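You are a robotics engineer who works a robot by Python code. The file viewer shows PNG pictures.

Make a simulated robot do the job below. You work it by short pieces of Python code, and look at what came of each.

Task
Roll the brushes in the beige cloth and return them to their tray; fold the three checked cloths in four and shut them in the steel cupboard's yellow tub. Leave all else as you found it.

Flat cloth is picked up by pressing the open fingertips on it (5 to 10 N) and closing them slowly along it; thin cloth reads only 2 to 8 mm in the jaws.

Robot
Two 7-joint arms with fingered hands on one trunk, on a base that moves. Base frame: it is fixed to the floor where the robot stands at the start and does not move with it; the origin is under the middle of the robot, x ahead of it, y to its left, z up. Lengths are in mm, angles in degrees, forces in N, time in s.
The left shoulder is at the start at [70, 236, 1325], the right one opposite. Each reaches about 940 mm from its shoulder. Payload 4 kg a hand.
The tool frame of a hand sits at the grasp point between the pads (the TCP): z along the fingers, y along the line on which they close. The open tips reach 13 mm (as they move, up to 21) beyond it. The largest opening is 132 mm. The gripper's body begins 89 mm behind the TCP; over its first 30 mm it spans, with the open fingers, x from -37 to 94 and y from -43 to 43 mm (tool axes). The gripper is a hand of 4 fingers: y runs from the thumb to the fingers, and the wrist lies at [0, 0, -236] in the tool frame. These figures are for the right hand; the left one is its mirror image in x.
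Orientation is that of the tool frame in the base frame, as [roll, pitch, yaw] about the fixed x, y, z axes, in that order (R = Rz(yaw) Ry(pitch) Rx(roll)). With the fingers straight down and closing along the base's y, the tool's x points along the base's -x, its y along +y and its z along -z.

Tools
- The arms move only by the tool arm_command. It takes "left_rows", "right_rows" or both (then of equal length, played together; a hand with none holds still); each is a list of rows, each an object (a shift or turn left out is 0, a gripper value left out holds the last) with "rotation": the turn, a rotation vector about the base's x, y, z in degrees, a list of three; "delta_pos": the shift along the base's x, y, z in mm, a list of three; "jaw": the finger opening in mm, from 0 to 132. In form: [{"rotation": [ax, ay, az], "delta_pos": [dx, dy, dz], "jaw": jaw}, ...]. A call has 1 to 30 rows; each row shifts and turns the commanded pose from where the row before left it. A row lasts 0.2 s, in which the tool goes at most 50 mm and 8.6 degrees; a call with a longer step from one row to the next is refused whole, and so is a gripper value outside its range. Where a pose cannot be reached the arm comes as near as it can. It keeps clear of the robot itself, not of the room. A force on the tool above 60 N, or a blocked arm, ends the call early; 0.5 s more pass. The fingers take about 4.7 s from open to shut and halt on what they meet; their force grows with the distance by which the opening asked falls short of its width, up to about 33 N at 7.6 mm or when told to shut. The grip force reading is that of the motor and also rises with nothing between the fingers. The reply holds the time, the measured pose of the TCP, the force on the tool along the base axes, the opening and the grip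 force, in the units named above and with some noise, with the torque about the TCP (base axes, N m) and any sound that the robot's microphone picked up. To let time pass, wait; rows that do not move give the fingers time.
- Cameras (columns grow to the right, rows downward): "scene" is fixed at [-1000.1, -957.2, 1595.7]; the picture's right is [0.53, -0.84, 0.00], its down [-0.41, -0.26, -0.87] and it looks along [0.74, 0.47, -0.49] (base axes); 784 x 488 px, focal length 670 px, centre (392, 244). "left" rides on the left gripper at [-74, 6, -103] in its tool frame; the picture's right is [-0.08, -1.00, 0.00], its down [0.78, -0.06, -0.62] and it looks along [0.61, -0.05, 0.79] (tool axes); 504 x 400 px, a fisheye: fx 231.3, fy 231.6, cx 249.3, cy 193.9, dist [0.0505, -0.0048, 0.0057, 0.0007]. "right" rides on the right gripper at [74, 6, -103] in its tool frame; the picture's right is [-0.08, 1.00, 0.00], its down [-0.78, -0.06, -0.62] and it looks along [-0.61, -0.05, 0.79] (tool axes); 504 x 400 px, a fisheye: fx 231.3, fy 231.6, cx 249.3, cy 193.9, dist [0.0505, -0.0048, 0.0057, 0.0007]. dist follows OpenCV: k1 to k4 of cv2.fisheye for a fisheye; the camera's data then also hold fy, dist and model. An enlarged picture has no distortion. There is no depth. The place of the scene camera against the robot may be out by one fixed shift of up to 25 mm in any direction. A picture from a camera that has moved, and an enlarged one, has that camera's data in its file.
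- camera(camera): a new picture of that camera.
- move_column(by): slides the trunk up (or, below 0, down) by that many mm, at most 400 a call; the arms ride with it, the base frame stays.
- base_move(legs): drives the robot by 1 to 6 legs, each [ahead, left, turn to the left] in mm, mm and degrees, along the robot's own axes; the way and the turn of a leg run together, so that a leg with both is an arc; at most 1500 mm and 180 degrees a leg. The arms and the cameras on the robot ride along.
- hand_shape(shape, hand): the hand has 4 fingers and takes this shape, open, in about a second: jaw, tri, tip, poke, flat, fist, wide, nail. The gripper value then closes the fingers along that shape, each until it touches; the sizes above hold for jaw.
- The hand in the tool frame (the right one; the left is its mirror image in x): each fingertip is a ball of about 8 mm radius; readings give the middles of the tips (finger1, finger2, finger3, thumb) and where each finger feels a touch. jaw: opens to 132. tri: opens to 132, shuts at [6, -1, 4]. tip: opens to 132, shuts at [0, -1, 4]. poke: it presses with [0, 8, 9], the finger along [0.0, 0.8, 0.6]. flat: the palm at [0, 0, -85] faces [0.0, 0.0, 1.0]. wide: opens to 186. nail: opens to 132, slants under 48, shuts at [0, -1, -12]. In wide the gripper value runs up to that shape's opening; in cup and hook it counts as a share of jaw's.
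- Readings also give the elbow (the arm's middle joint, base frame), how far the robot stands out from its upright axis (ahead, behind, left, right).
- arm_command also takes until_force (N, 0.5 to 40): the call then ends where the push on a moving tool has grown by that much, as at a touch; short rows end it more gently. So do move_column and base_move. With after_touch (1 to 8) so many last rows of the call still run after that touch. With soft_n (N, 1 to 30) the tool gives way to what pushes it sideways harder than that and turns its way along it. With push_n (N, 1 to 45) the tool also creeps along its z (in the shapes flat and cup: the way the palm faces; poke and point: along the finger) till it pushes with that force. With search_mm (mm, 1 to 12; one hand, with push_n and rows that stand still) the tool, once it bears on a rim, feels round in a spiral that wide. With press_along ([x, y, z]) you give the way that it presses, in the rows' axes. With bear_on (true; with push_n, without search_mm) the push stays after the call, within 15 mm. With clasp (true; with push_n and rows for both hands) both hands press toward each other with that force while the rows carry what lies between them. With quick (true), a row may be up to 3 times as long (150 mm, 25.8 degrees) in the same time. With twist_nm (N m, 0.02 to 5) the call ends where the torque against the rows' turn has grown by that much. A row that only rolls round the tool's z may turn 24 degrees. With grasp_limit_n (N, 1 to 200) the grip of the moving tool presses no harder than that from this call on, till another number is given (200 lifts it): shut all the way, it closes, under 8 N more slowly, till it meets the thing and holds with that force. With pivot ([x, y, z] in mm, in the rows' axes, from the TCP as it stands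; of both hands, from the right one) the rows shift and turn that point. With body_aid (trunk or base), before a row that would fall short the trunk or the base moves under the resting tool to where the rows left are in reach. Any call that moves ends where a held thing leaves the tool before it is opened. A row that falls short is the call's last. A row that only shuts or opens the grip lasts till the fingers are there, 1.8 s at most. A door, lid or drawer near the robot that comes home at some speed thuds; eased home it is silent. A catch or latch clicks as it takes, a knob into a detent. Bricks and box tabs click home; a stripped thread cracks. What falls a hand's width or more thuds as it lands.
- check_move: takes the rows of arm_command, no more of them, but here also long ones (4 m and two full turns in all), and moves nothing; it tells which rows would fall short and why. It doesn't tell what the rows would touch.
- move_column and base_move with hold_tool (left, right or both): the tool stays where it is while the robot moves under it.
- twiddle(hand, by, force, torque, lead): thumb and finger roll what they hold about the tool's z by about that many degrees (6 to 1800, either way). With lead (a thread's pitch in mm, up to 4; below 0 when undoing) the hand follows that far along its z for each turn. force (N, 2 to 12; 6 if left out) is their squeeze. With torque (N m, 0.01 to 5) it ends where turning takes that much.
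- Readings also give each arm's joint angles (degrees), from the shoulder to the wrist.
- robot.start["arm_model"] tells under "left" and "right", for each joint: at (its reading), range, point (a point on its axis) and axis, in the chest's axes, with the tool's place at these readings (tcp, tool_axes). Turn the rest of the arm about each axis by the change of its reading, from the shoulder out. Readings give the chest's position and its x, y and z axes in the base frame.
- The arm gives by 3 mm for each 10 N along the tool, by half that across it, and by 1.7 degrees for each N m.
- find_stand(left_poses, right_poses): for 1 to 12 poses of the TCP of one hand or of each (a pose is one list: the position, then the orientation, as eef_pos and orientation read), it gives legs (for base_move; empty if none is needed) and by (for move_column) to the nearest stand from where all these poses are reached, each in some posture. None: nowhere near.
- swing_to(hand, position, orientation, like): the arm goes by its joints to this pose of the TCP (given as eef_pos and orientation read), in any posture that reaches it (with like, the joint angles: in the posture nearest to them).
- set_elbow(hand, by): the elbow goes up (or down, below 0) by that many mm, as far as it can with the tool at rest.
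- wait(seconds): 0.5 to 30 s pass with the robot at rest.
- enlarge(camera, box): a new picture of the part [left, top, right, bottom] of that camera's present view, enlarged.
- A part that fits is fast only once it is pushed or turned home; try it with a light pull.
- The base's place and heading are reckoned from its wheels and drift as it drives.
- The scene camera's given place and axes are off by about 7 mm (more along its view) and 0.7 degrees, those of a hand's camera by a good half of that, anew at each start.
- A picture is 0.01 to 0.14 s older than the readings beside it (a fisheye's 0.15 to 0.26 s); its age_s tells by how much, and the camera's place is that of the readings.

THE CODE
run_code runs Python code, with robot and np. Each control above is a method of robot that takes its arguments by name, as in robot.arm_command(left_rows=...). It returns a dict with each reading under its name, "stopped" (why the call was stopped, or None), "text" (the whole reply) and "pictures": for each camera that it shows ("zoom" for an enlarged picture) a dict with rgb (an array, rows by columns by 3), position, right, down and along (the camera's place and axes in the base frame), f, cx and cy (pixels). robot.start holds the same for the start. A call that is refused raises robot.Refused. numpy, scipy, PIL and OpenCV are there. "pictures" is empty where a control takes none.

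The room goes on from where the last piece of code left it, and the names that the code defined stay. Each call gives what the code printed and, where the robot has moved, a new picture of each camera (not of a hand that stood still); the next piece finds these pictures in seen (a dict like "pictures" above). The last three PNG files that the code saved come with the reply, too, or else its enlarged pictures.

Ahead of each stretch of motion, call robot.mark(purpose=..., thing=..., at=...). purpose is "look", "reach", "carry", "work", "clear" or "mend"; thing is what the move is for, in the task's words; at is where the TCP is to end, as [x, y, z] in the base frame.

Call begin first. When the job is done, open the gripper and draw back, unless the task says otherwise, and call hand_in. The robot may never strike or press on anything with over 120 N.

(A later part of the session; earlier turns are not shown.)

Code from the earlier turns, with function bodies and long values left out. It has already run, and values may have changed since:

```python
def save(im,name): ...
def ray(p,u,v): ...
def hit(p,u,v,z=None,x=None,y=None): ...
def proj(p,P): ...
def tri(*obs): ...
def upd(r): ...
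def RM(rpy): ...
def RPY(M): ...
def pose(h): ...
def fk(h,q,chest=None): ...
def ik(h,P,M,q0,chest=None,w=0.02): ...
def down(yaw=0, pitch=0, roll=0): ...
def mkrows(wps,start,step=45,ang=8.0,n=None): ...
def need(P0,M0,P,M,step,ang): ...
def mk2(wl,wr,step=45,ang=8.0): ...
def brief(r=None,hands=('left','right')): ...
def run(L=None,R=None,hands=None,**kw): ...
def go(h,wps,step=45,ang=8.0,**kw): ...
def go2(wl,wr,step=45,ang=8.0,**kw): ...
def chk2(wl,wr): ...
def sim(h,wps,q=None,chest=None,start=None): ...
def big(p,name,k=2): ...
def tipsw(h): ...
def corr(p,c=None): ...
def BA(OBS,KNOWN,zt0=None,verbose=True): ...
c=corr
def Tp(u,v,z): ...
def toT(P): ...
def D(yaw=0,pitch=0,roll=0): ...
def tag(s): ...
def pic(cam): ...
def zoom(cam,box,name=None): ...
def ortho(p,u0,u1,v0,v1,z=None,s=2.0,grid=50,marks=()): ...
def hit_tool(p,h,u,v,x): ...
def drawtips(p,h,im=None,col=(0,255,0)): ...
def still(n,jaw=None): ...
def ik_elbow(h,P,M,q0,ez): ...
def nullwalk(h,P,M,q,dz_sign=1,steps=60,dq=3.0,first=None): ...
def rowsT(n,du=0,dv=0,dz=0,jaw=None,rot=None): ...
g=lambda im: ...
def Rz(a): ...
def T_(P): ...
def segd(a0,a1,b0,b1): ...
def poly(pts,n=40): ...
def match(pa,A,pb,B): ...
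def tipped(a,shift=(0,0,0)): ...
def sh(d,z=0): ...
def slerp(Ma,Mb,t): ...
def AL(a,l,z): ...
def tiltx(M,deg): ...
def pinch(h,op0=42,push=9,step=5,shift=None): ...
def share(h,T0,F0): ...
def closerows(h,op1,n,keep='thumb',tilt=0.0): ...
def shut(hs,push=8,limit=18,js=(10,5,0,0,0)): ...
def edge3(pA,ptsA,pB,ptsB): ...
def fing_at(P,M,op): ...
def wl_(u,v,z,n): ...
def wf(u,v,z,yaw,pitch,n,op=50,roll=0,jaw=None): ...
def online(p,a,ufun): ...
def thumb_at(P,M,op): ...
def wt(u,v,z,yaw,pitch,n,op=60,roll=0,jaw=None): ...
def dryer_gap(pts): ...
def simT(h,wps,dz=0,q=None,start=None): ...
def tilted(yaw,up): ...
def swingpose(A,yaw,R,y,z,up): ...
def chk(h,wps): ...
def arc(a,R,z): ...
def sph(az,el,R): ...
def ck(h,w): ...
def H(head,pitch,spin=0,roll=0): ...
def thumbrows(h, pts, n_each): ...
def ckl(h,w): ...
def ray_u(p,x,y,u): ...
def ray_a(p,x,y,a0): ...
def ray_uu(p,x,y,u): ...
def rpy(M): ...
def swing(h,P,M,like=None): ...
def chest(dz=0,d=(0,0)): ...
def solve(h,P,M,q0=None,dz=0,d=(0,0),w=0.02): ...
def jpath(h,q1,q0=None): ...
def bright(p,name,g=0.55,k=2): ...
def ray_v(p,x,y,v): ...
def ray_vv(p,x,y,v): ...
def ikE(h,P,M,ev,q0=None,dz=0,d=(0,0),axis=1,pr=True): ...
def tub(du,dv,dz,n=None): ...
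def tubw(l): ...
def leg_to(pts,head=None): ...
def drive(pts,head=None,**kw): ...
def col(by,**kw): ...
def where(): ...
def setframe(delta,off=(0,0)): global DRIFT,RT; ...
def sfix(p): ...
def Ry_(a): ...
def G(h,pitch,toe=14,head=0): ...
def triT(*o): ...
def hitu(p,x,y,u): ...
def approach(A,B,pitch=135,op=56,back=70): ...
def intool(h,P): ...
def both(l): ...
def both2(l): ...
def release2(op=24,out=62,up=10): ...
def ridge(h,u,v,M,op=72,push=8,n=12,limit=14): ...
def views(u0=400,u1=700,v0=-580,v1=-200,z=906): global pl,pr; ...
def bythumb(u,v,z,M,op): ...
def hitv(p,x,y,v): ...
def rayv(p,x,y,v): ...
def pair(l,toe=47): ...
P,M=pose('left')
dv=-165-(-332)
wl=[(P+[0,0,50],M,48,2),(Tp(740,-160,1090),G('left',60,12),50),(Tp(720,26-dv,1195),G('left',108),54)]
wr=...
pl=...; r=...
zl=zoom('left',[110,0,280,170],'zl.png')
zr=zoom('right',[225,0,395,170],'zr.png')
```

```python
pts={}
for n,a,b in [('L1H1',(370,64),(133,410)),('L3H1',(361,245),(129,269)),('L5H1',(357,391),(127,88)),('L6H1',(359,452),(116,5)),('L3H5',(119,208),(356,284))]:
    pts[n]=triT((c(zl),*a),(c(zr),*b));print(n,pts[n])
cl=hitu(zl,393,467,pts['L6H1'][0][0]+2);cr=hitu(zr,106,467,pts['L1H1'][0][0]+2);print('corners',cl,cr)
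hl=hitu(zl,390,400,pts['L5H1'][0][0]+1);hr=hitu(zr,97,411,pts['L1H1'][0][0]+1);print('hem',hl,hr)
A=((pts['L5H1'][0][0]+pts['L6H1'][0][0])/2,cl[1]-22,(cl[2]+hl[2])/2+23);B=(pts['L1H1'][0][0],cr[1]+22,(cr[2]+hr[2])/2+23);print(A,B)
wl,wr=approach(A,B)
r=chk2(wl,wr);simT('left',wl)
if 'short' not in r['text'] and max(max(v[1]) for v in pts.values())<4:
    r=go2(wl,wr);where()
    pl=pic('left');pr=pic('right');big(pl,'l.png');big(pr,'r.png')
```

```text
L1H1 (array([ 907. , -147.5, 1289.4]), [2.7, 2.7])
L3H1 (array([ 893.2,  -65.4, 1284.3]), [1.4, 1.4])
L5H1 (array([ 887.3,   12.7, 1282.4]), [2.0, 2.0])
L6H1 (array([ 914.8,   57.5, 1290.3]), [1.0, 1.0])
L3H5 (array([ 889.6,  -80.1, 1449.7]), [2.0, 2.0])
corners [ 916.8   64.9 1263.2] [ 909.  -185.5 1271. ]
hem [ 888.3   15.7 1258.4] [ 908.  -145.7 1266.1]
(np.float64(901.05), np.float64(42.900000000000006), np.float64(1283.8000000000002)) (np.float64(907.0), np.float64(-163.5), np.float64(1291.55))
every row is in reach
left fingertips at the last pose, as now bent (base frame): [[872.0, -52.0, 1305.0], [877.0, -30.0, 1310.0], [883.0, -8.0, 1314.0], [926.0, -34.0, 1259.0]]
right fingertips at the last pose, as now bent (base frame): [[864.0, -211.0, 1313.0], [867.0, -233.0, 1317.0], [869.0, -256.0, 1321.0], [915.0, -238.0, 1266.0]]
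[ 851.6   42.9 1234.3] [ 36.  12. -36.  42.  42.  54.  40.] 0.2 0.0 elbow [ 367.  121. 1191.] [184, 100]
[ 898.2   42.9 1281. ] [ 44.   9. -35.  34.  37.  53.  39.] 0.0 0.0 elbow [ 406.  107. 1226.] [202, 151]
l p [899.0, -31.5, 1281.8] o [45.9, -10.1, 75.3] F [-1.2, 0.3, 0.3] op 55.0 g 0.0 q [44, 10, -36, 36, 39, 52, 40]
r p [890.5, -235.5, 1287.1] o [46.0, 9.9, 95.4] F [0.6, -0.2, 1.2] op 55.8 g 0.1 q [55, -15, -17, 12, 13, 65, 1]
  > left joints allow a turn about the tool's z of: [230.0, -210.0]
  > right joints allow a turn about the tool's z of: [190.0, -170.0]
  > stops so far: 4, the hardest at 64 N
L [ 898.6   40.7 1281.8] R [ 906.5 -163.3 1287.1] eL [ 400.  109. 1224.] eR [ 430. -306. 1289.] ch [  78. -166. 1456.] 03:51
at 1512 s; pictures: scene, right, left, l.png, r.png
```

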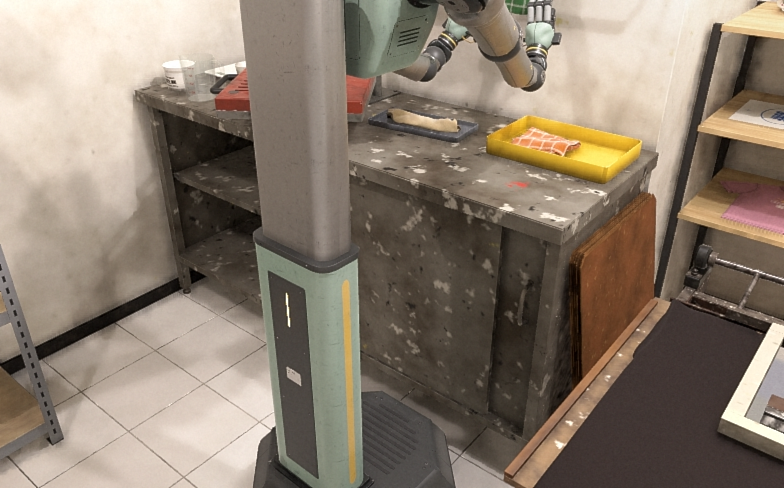

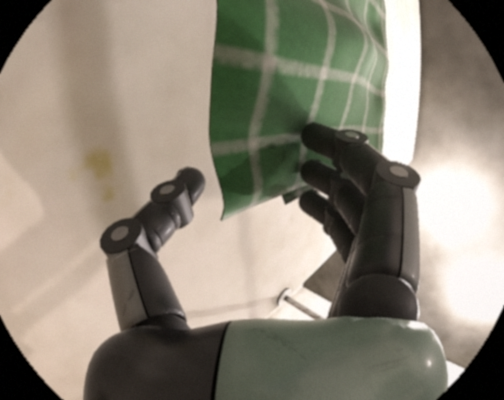

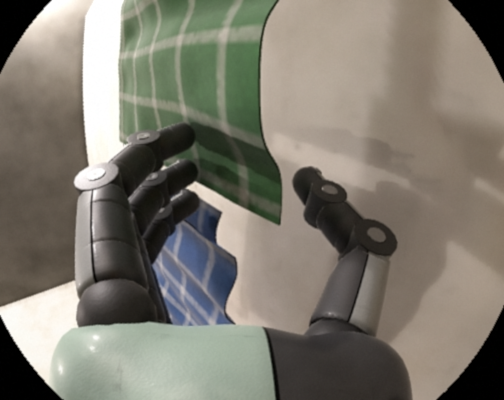

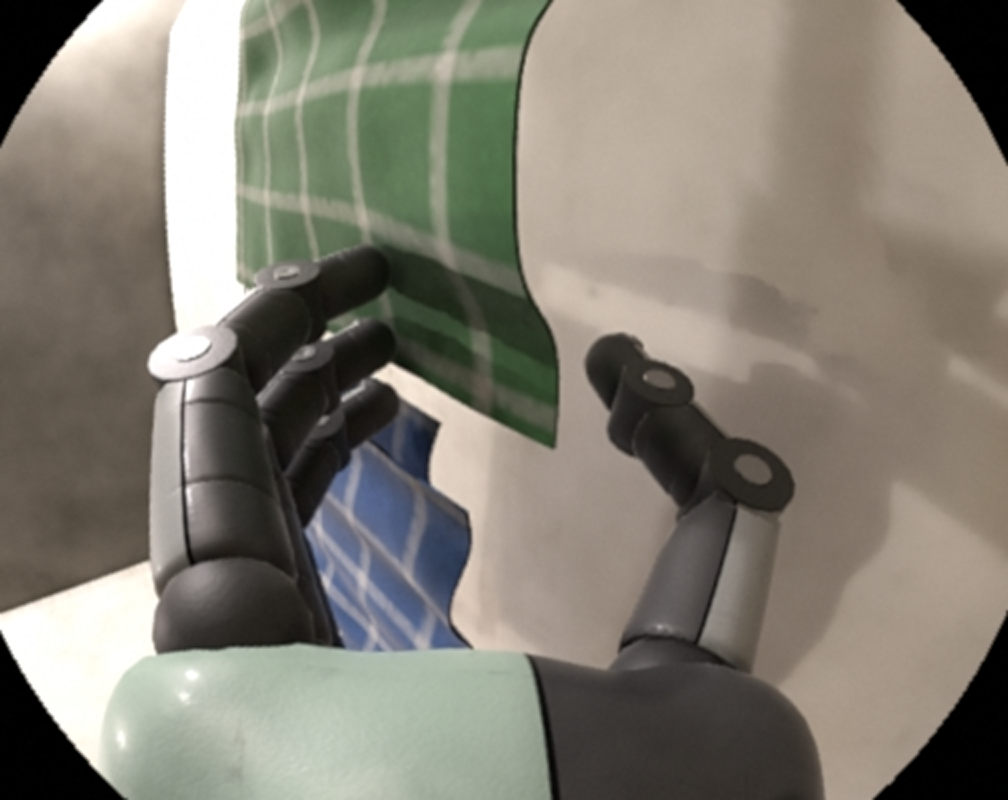

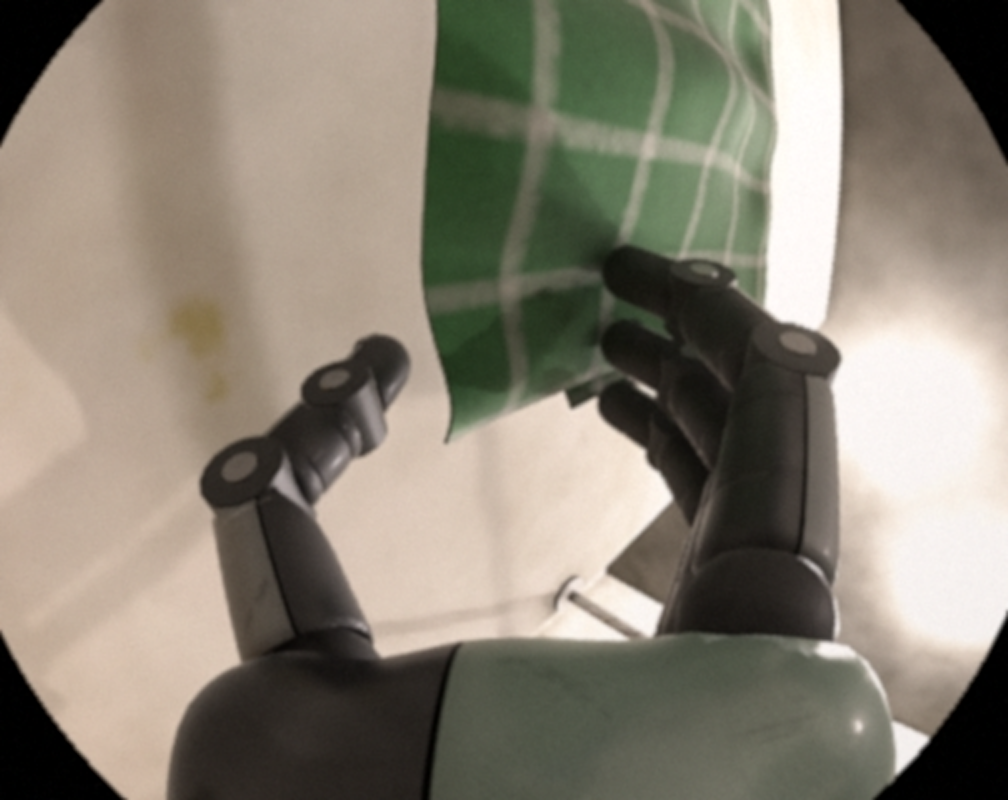

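```python
r=run(L=still(1,20)+still(1,6)+still(2,0),R=still(1,20)+still(1,6)+still(2,0),grasp_limit_n=12)
pl=pic('left');pr=pic('right');big(pl,'l.png');big(pr,'r.png')
for h,o in (('left',(c(zl),393,467)),('right',(c(zr),106,467))): pass
```

```text
l p [899.2, -31.4, 1281.5] o [45.9, -10.1, 75.3] F [-1.3, 0.3, 0.3] op 8.0 g 12.6 q [44, 10, -36, 36, 39, 52, 40]
r p [890.6, -235.5, 1287.0] o [46.0, 9.9, 95.4] F [0.6, -0.1, 1.1] op 7.8 g 11.8 q [55, -15, -17, 12, 13, 65, 1]
  > left joints allow a turn about the tool's z of: [230.0, -210.0]
  > right joints allow a turn about the tool's z of: [190.0, -170.0]
  > stops so far: 4, the hardest at 64 N
at 1515 s; pictures: scene, right, left, l.png, r.png
```

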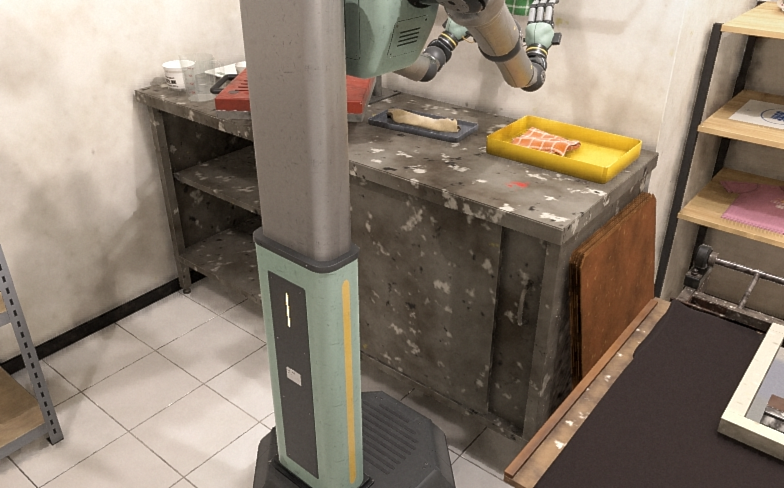

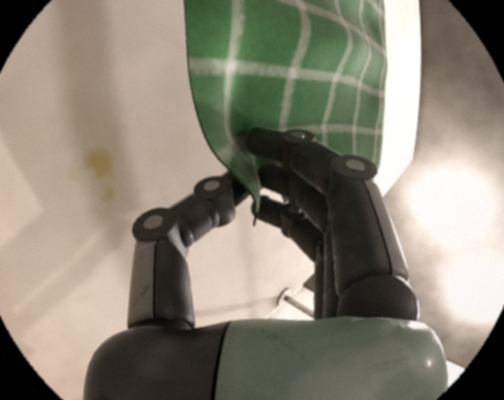

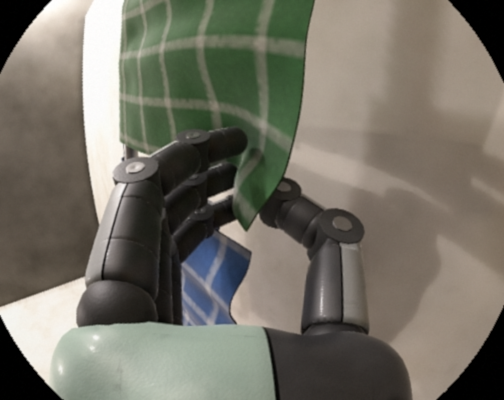

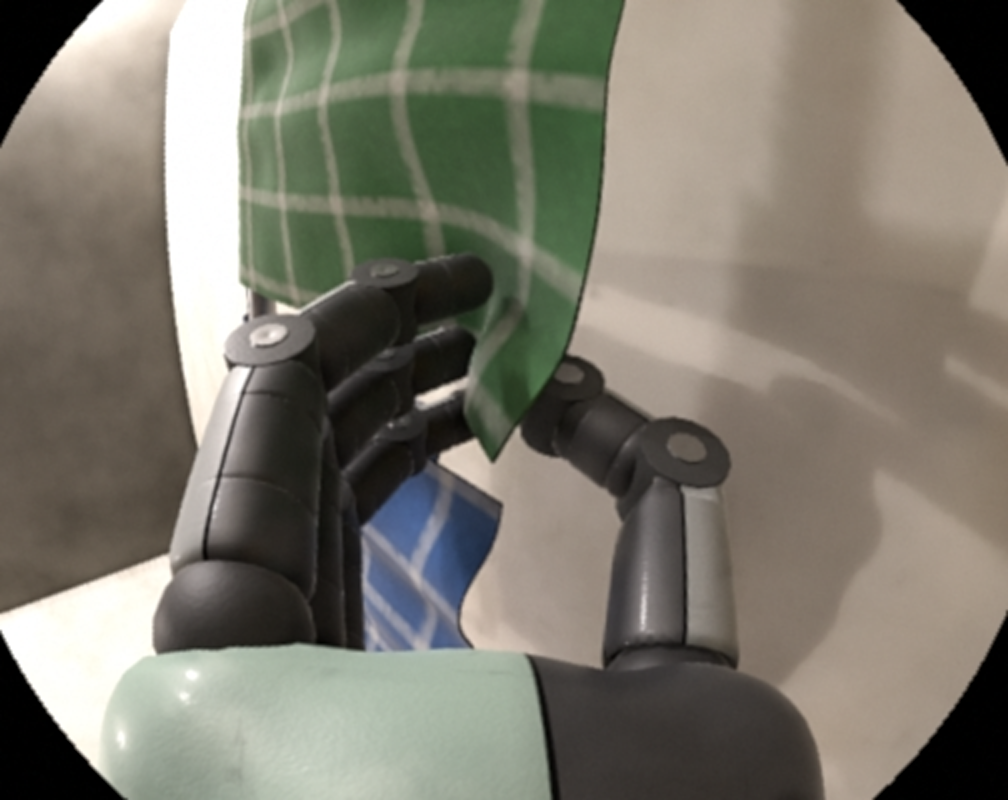

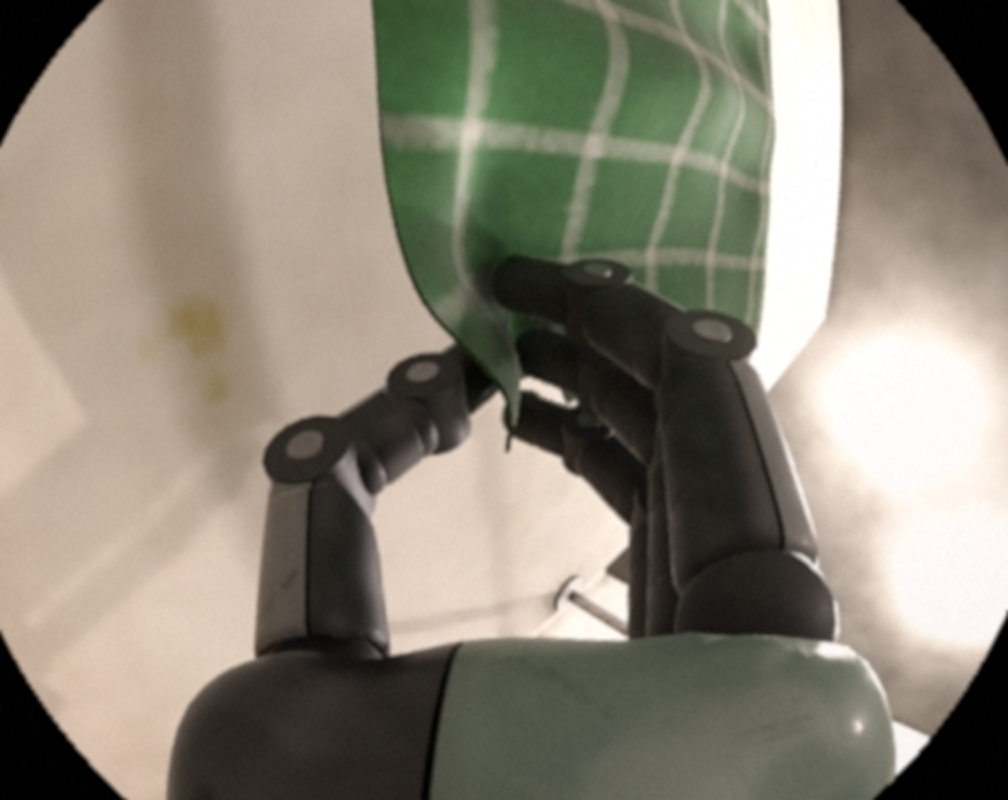

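```python
robot.mark(purpose='carry',thing='green checked cloth',at=[float(x) for x in Tp(450,-436,1245)])
wl,wr=pair([(800,32,-173,1318,115,14,None,3),(710,10,-197,1348,95,14,None,4)])
r=chk2(wl,wr)
if 'short' not in r['text']:
    r=go2(wl,wr,step=35);where();upd(robot.wait(seconds=1))
    pl=pic('left');pr=pic('right');big(pl,'l.png');big(pr,'r.png')
```

```text
every row is in reach
left fingertips at the last pose, as now bent (base frame): [[703.0, -69.0, 1354.0], [711.0, -48.0, 1360.0], [717.0, -25.0, 1354.0], [708.0, -46.0, 1343.0]]
right fingertips at the last pose, as now bent (base frame): [[688.0, -231.0, 1354.0], [693.0, -253.0, 1360.0], [694.0, -277.0, 1354.0], [690.0, -254.0, 1343.0]]
l p [707.3, -46.4, 1348.7] o [85.0, -1.1, 71.7] F [-1.2, 0.1, 0.0] op 0.0 g 12.1 q [25, 54, -47, 130, 29, -36, 39]
r p [688.7, -253.5, 1351.0] o [84.8, 1.3, 99.4] F [0.1, 0.0, 0.9] op 2.0 g 12.3 q [25, 20, -51, 123, 40, -40, 4]
  > left joints allow a turn about the tool's z of: [220.0, -150.0]
  > right joints allow a turn about the tool's z of: [160.0, -190.0]
  > stops so far: 4, the hardest at 64 N
L [ 708.7   10.5 1348.7] R [ 706.8 -197.5 1351. ] eL [ 260.  336. 1266.] eR [ 299. -501. 1161.] ch [  76. -166. 1456.] 03:52
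at 1520 s; pictures: scene, right, left, l.png, r.png
```

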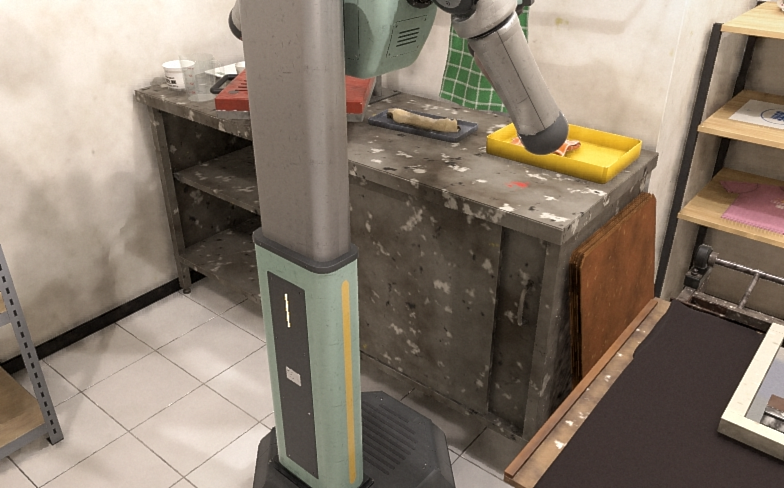

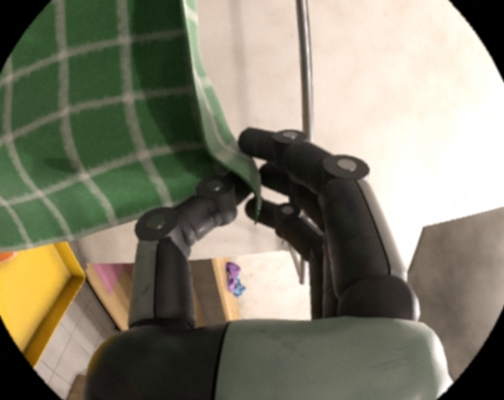

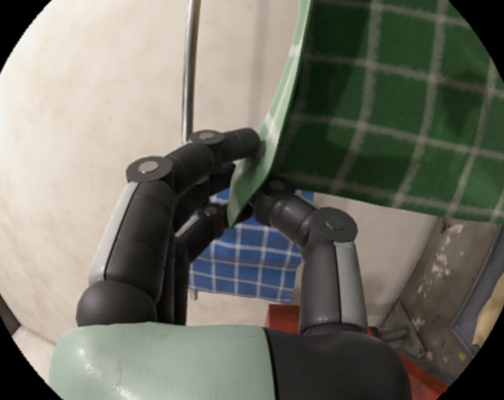

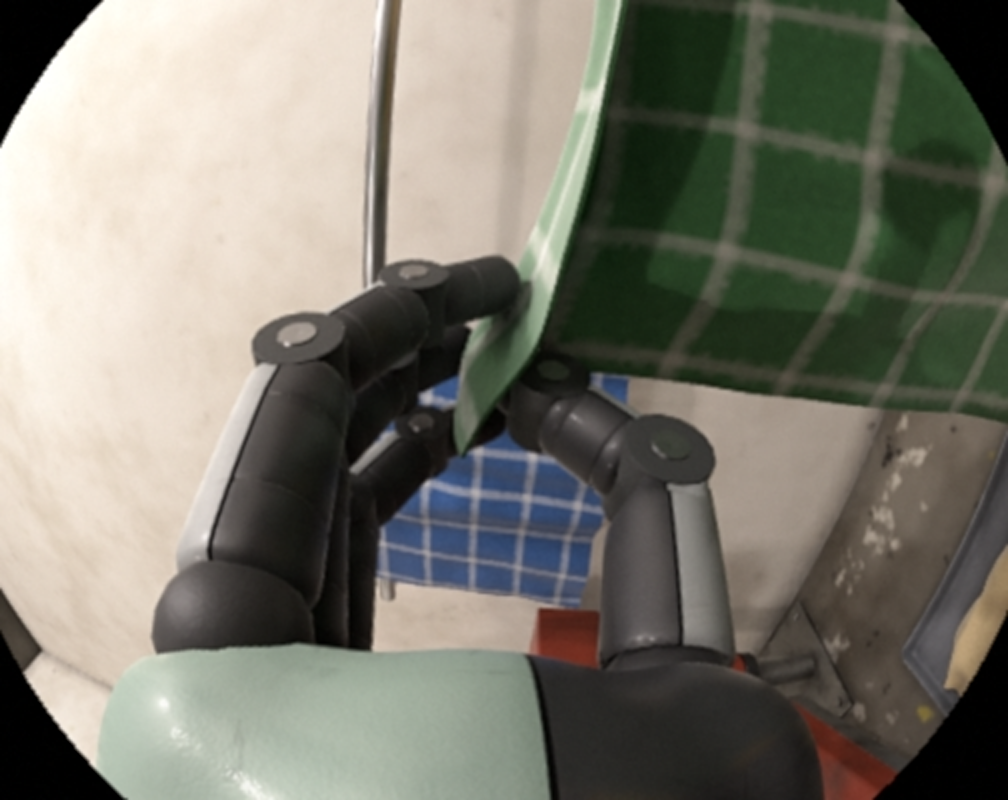

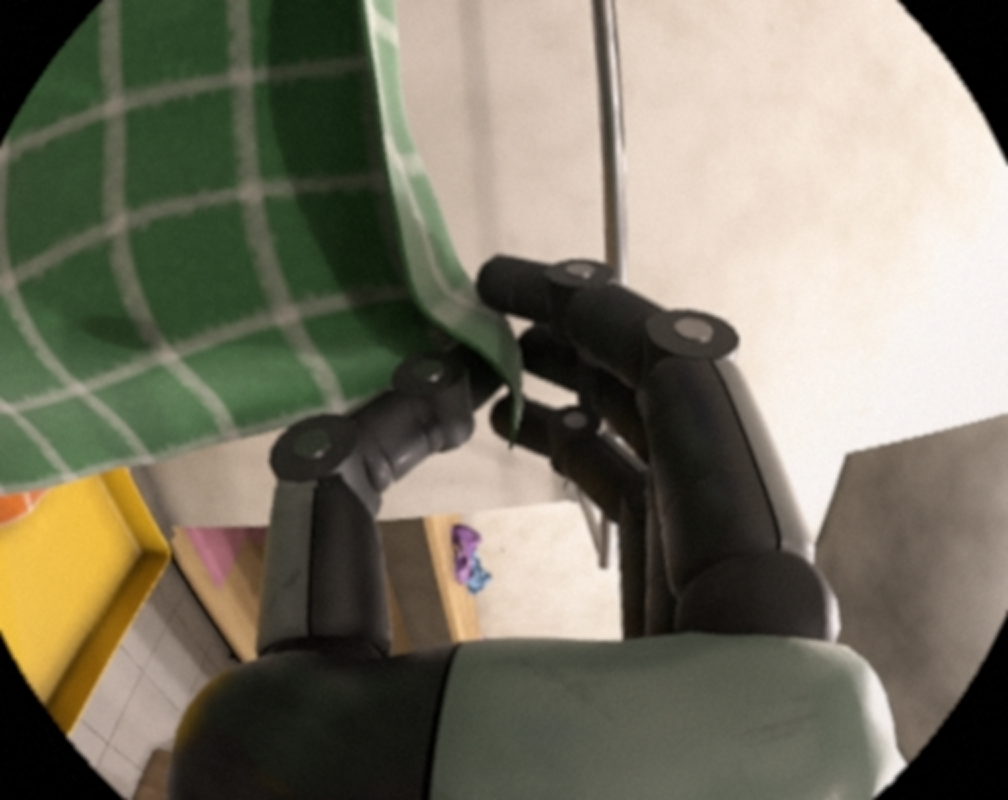

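```python
r=drive([(-128,-325)])
wl,wr=pair([(445,-226,-436,1250,62,14,None,7)])
r=chk2(wl,wr);simT('left',wl);simT('right',wr)
if 'short' not in r['text']:
    r=go2(wl,wr);where();upd(robot.wait(seconds=1))
    pl=pic('left');pr=pic('right');zz=sfix(zoom('scene',[430,100,600,240],'z.png'));big(pl,'l.png');big(pr,'r.png')
```

```text
l p [494.3, -184.4, 1349.6] o [84.9, -1.1, 71.9] F [-0.6, -0.1, 0.2] op 0.0 g 12.5 q [26, 54, -47, 129, 29, -36, 39]
r p [475.9, -391.9, 1351.0] o [84.8, 1.3, 99.6] F [0.6, 0.0, 0.8] op 2.0 g 11.9 q [25, 20, -51, 123, 40, -40, 4]
  > stops so far: 4, the hardest at 64 N
base T [-129.4 -324. ] -4.5 chest [-125.  -323.6 1456.2]
every row is in reach
left fingertips at the last pose, as now bent (base frame): [[423.0, -283.0, 1251.0], [437.0, -263.0, 1256.0], [436.0, -239.0, 1245.0], [426.0, -260.0, 1246.0]]
right fingertips at the last pose, as now bent (base frame): [[411.0, -447.0, 1253.0], [420.0, -470.0, 1257.0], [416.0, -492.0, 1247.0], [408.0, -470.0, 1243.0]]
[ 445. -226. 1250.] [ 28.  34. -28. 134. -58. -69. 101.] 0.7 0.2 elbow [ 107.   93. 1206.] [377, 377]
[ 445. -436. 1250.] [  2. -12.  -1. 136. -31. -75.  20.] 0.6 0.2 elbow [ -15. -486. 1118.] [805, 744]
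l p [426.9, -259.6, 1248.3] o [117.4, 6.5, 73.0] F [-0.4, -0.1, 0.0] op 0.0 g 12.4 q [35, 39, -36, 135, -59, -67, 110]
r p [411.2, -469.6, 1250.0] o [117.3, -6.5, 97.7] F [-0.3, 0.7, 0.5] op 2.0 g 11.6 q [6, -7, 2, 135, -53, -75, 45]
  > left joints allow a turn about the tool's z of: [330.0, -190.0]
  > right joints allow a turn about the tool's z of: [10.0, -300.0]
  > stops so far: 4, the hardest at 64 N
L [ 446.3 -224.5 1248.3] R [ 447.5 -435.1 1250. ] eL [ 125.  116. 1240.] eR [  12. -521. 1117.] ch [-124. -323. 1456.] 03:54
at 1531 s; pictures: scene, right, left, z.png, l.png, r.png
```

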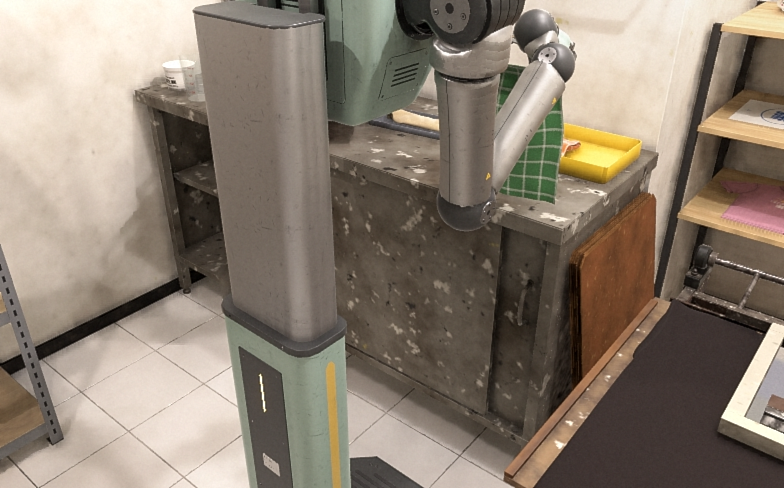

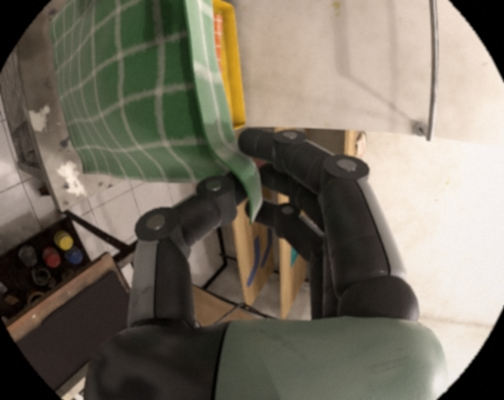

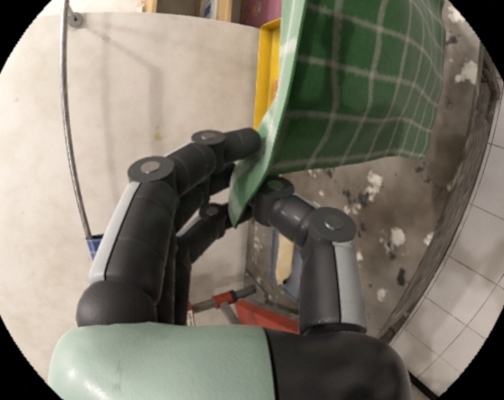

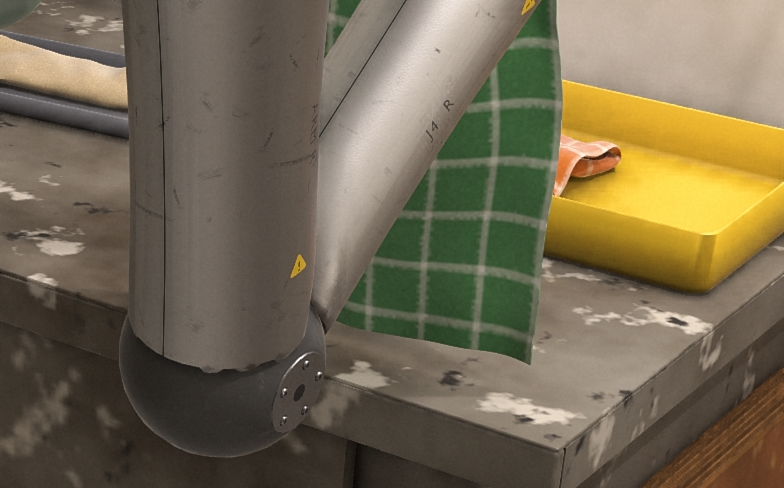

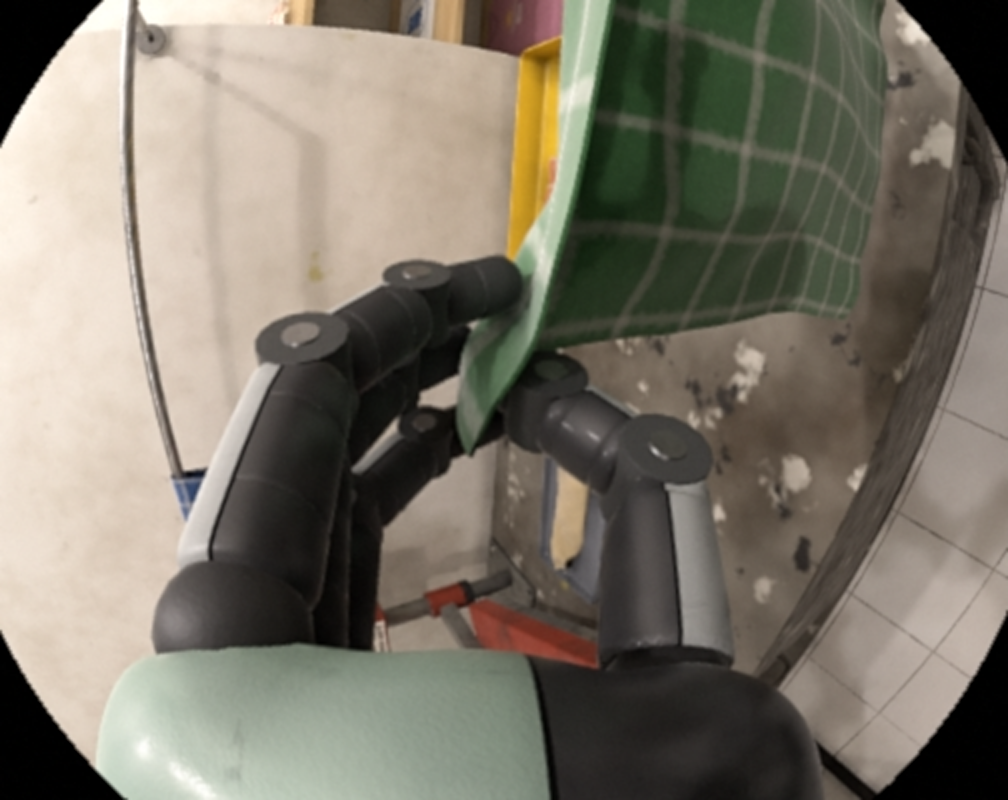

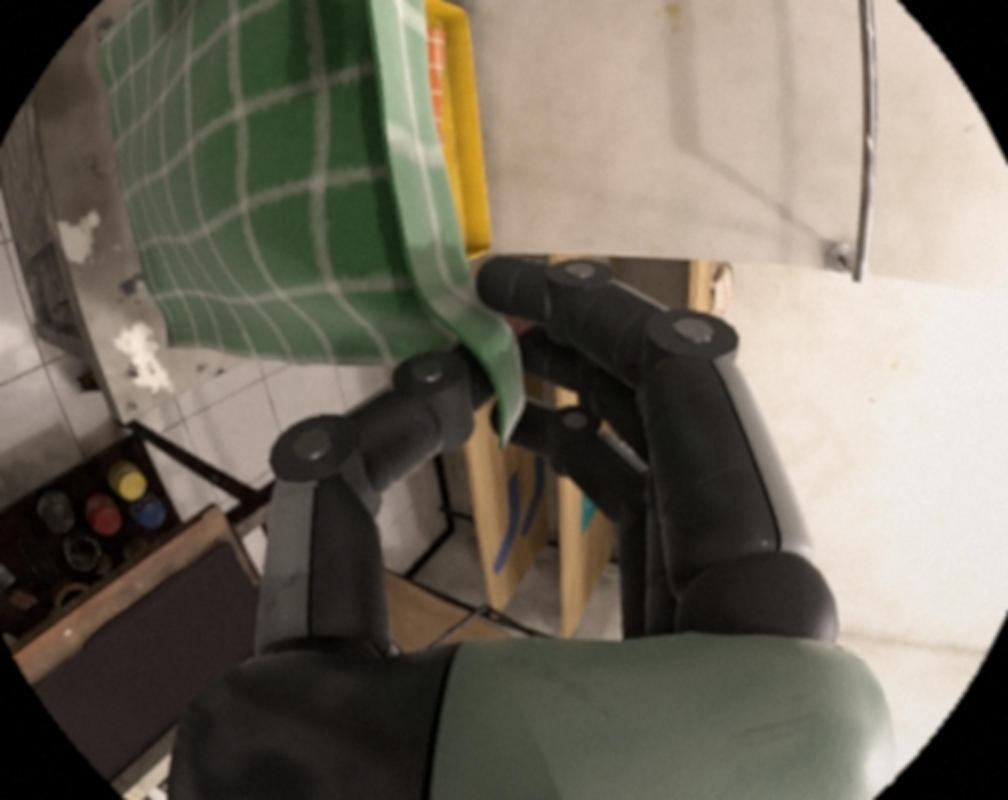

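```python
Rr_=triT((c(pr),84,172),(c(zz),531,365));Ll_=triT((c(pl),425,158),(c(pr),50,22));print(Rr_,Ll_)
print('edge',[T_(hit(c(pl),x/2,y/2,z=902)) for x,y in [(962,90),(930,270),(850,510)]],[T_(hit(c(pr),x/2,y/2,z=902)) for x,y in [(125,422),(65,245)]])
print('tub',T_(hit(c(pr),237,126,z=950)),T_(hit(c(pr),245,126,z=950)))
zb=min(Rr_[0][2],940);print(zb)
```

```text
(array([ 480.5, -469.5,  914.4]), [2.2, 2.2]) (array([ 468. , -218.5,  910.7]), [0.5, 0.5])
edge [array([ 416.3, -408.6,  902. ]), array([ 416.1, -271.9,  902. ]), array([407.5, -62.9, 902. ])] [array([ 424. , -516.4,  902. ]), array([ 420.4, -368.2,  902. ])]
tub [ 905.5 -473.   950. ] [ 950. -480.  950.]
914.4
at 1531 s; pictures: none, as the robot has not moved
```

```python
robot.mark(purpose='work',thing='green checked cloth',at=[float(x) for x in Tp(505,-440,935)])
a_,b_=-226,-436
wl,wr=pair([(452,a_,b_,1239,62,14,None,2),(515,a_,b_,1222,60,14,None,4),(565,a_,b_,1172,56,14,None,3),(612,a_,b_,1115,52,14,None,3),(658,a_,b_,1060,48,14,None,3)])
r=chk2(wl,wr)
if 'short' not in r['text']:
    r=go2(wl,wr);where()
    views(400,700,-520,-180,903);zz=sfix(zoom('scene',[430,90,630,240],'z.png'))
```

```text
every row is in reach
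left fingertips at the last pose, as now bent (base frame): [[635.0, -302.0, 1063.0], [650.0, -281.0, 1064.0], [645.0, -258.0, 1054.0], [637.0, -279.0, 1058.0]]
right fingertips at the last pose, as now bent (base frame): [[621.0, -465.0, 1063.0], [631.0, -487.0, 1065.0], [624.0, -510.0, 1055.0], [616.0, -487.0, 1054.0]]
l p [637.6, -278.5, 1061.0] o [131.1, 9.2, 74.8] F [-0.4, -0.2, 0.0] op 0.0 g 11.7 q [46, 24, -50, 74, -28, -38, 75]
r p [619.2, -487.6, 1060.5] o [130.9, -9.6, 96.2] F [-0.3, 1.3, 0.3] op 2.0 g 12.4 q [30, 6, -14, 75, -24, -49, 34]
  > left joints allow a turn about the tool's z of: [320.0, -150.0]
  > right joints allow a turn about the tool's z of: [60.0, -320.0]
  > stops so far: 4, the hardest at 64 N
L [ 657.9 -226.5 1061. ] R [ 656.3 -436.4 1060.5] eL [ 193.   31. 1246.] eR [ 142. -590. 1174.] ch [-122. -324. 1457.] 03:55
at 1535 s; pictures: scene, right, left, o.png, z.png
```

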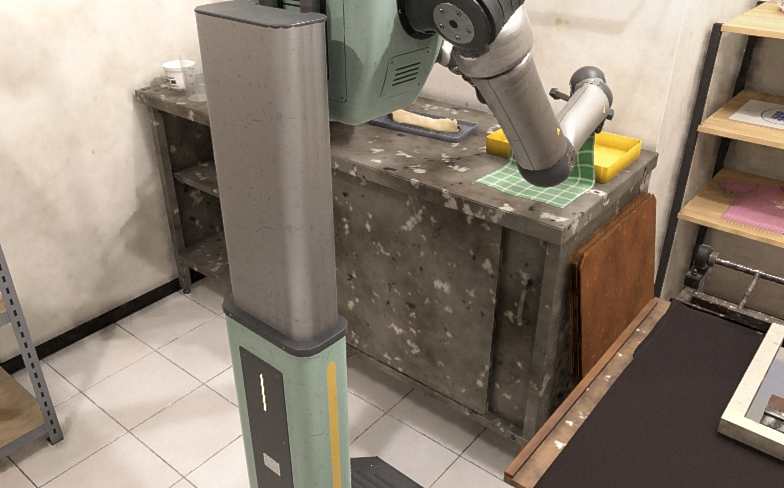

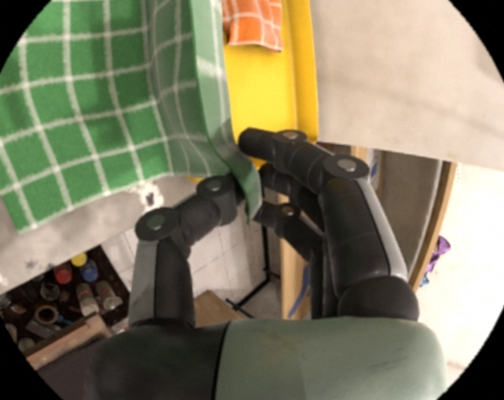

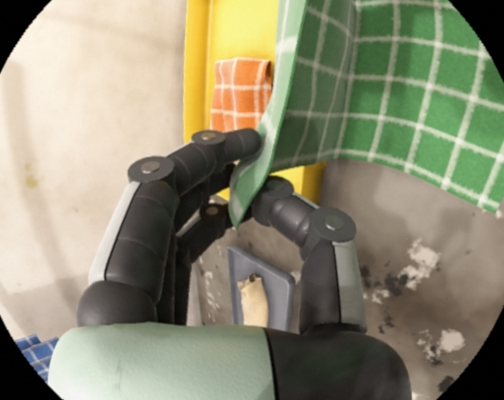

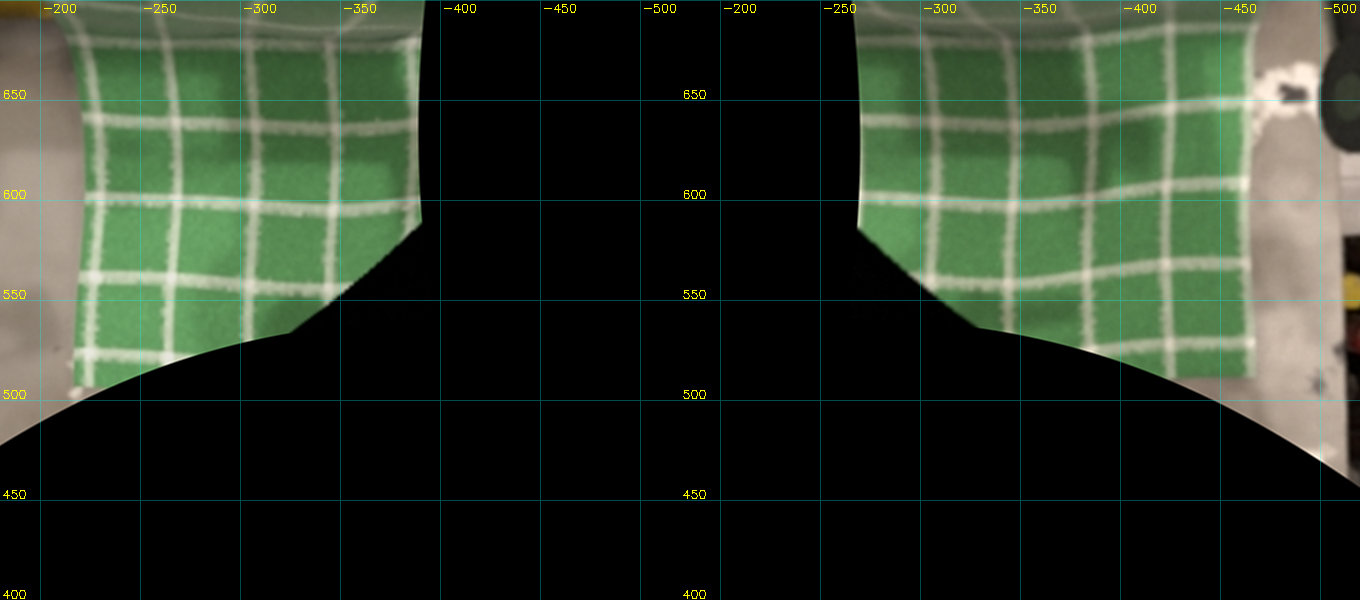

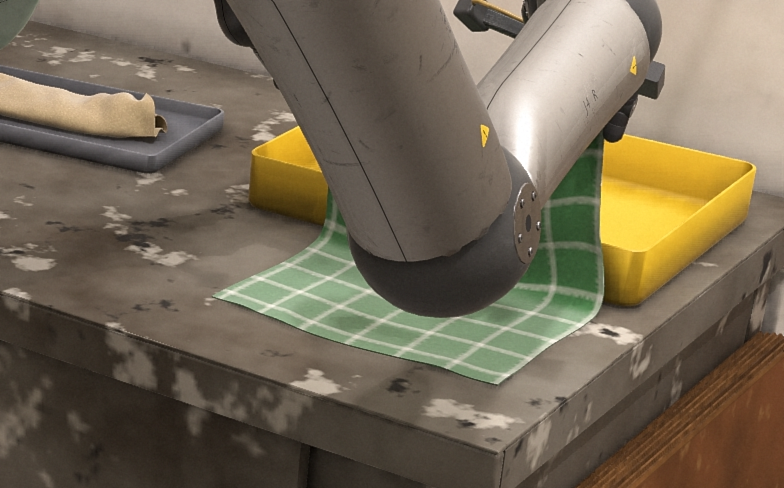

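```python
wl,wr=pair([(632,-230,-440,1040,54,14,None,3),(572,-234,-445,990,57,14,None,3),(530,-235,-446,948,56,14,None,3),(533,-235,-446,934,54,14,None,2)])
def release_side(op=22,out=48,up=3):
    W=[]
    for h,s in(('left',1),('right',-1)):
        P,M=pose(h);P1=P+M[:,1]*op/2*0.85
        W.append([(P1,M,op,3),(None,None,op,1),(P1+Tp(0,s*out,up),M,op,4)])
    return go2(*W)
r=chk2(wl,wr)
if 'short' not in r['text']:
    r=go2(wl,wr);where()
    pl=pic('left');big(pl,'l0.png')
    if not r['stopped']:
        robot.mark(purpose='clear',thing='green checked cloth',at=[float(x) for x in Tp(540,-494,945)])
        r=release_side();where()
        views(400,720,-520,-180,908);zz=sfix(zoom('scene',[440,120,620,250],'z.png'))
```

```text
every row is in reach
left fingertips at the last pose, as now bent (base frame): [[510.0, -300.0, 936.0], [525.0, -280.0, 939.0], [521.0, -256.0, 928.0], [512.0, -277.0, 931.0]]
right fingertips at the last pose, as now bent (base frame): [[497.0, -465.0, 936.0], [507.0, -487.0, 939.0], [501.0, -510.0, 930.0], [493.0, -487.0, 927.0]]
l p [513.0, -276.9, 933.8] o [124.9, 8.2, 73.9] F [-0.3, -0.1, -0.1] op 0.0 g 12.2 q [29, 31, -66, 85, 8, -34, 62]
r p [496.6, -487.9, 933.5] o [125.3, -8.2, 96.6] F [-0.3, 0.7, 0.3] op 2.0 g 12.2 q [7, 14, -23, 85, -6, -32, 28]
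  > left joints allow a turn about the tool's z of: [300.0, -170.0]
  > right joints allow a turn about the tool's z of: [70.0, -300.0]
  > stops so far: 4, the hardest at 64 N
L [ 533.6 -234.9  933.8] R [ 534.1 -446.5  933.5] eL [ 105.   64. 1187.] eR [  12. -629. 1122.] ch [-123. -324. 1456.] 03:56
l p [521.9, -229.7, 943.5] o [125.0, 8.2, 73.9] F [-0.5, 0.0, -0.1] op 22.5 g 0.0 q [29, 37, -64, 87, 4, -31, 66]
r p [497.6, -536.2, 944.4] o [125.4, -8.2, 96.6] F [-0.3, 1.1, 0.3] op 22.0 g 0.1 q [7, 17, -18, 87, -13, -31, 32]
  > left joints allow a turn about the tool's z of: [290.0, -170.0]
  > right joints allow a turn about the tool's z of: [90.0, -290.0]
  > stops so far: 4, the hardest at 64 N
L [ 538.6 -187.1  943.5] R [ 539.  -494.6  944.4] eL [  98.   95. 1203.] eR [  10. -654. 1128.] ch [-124. -324. 1456.] 03:56
at 1540 s; pictures: scene, right, left, l0.png, o.png, z.png
```

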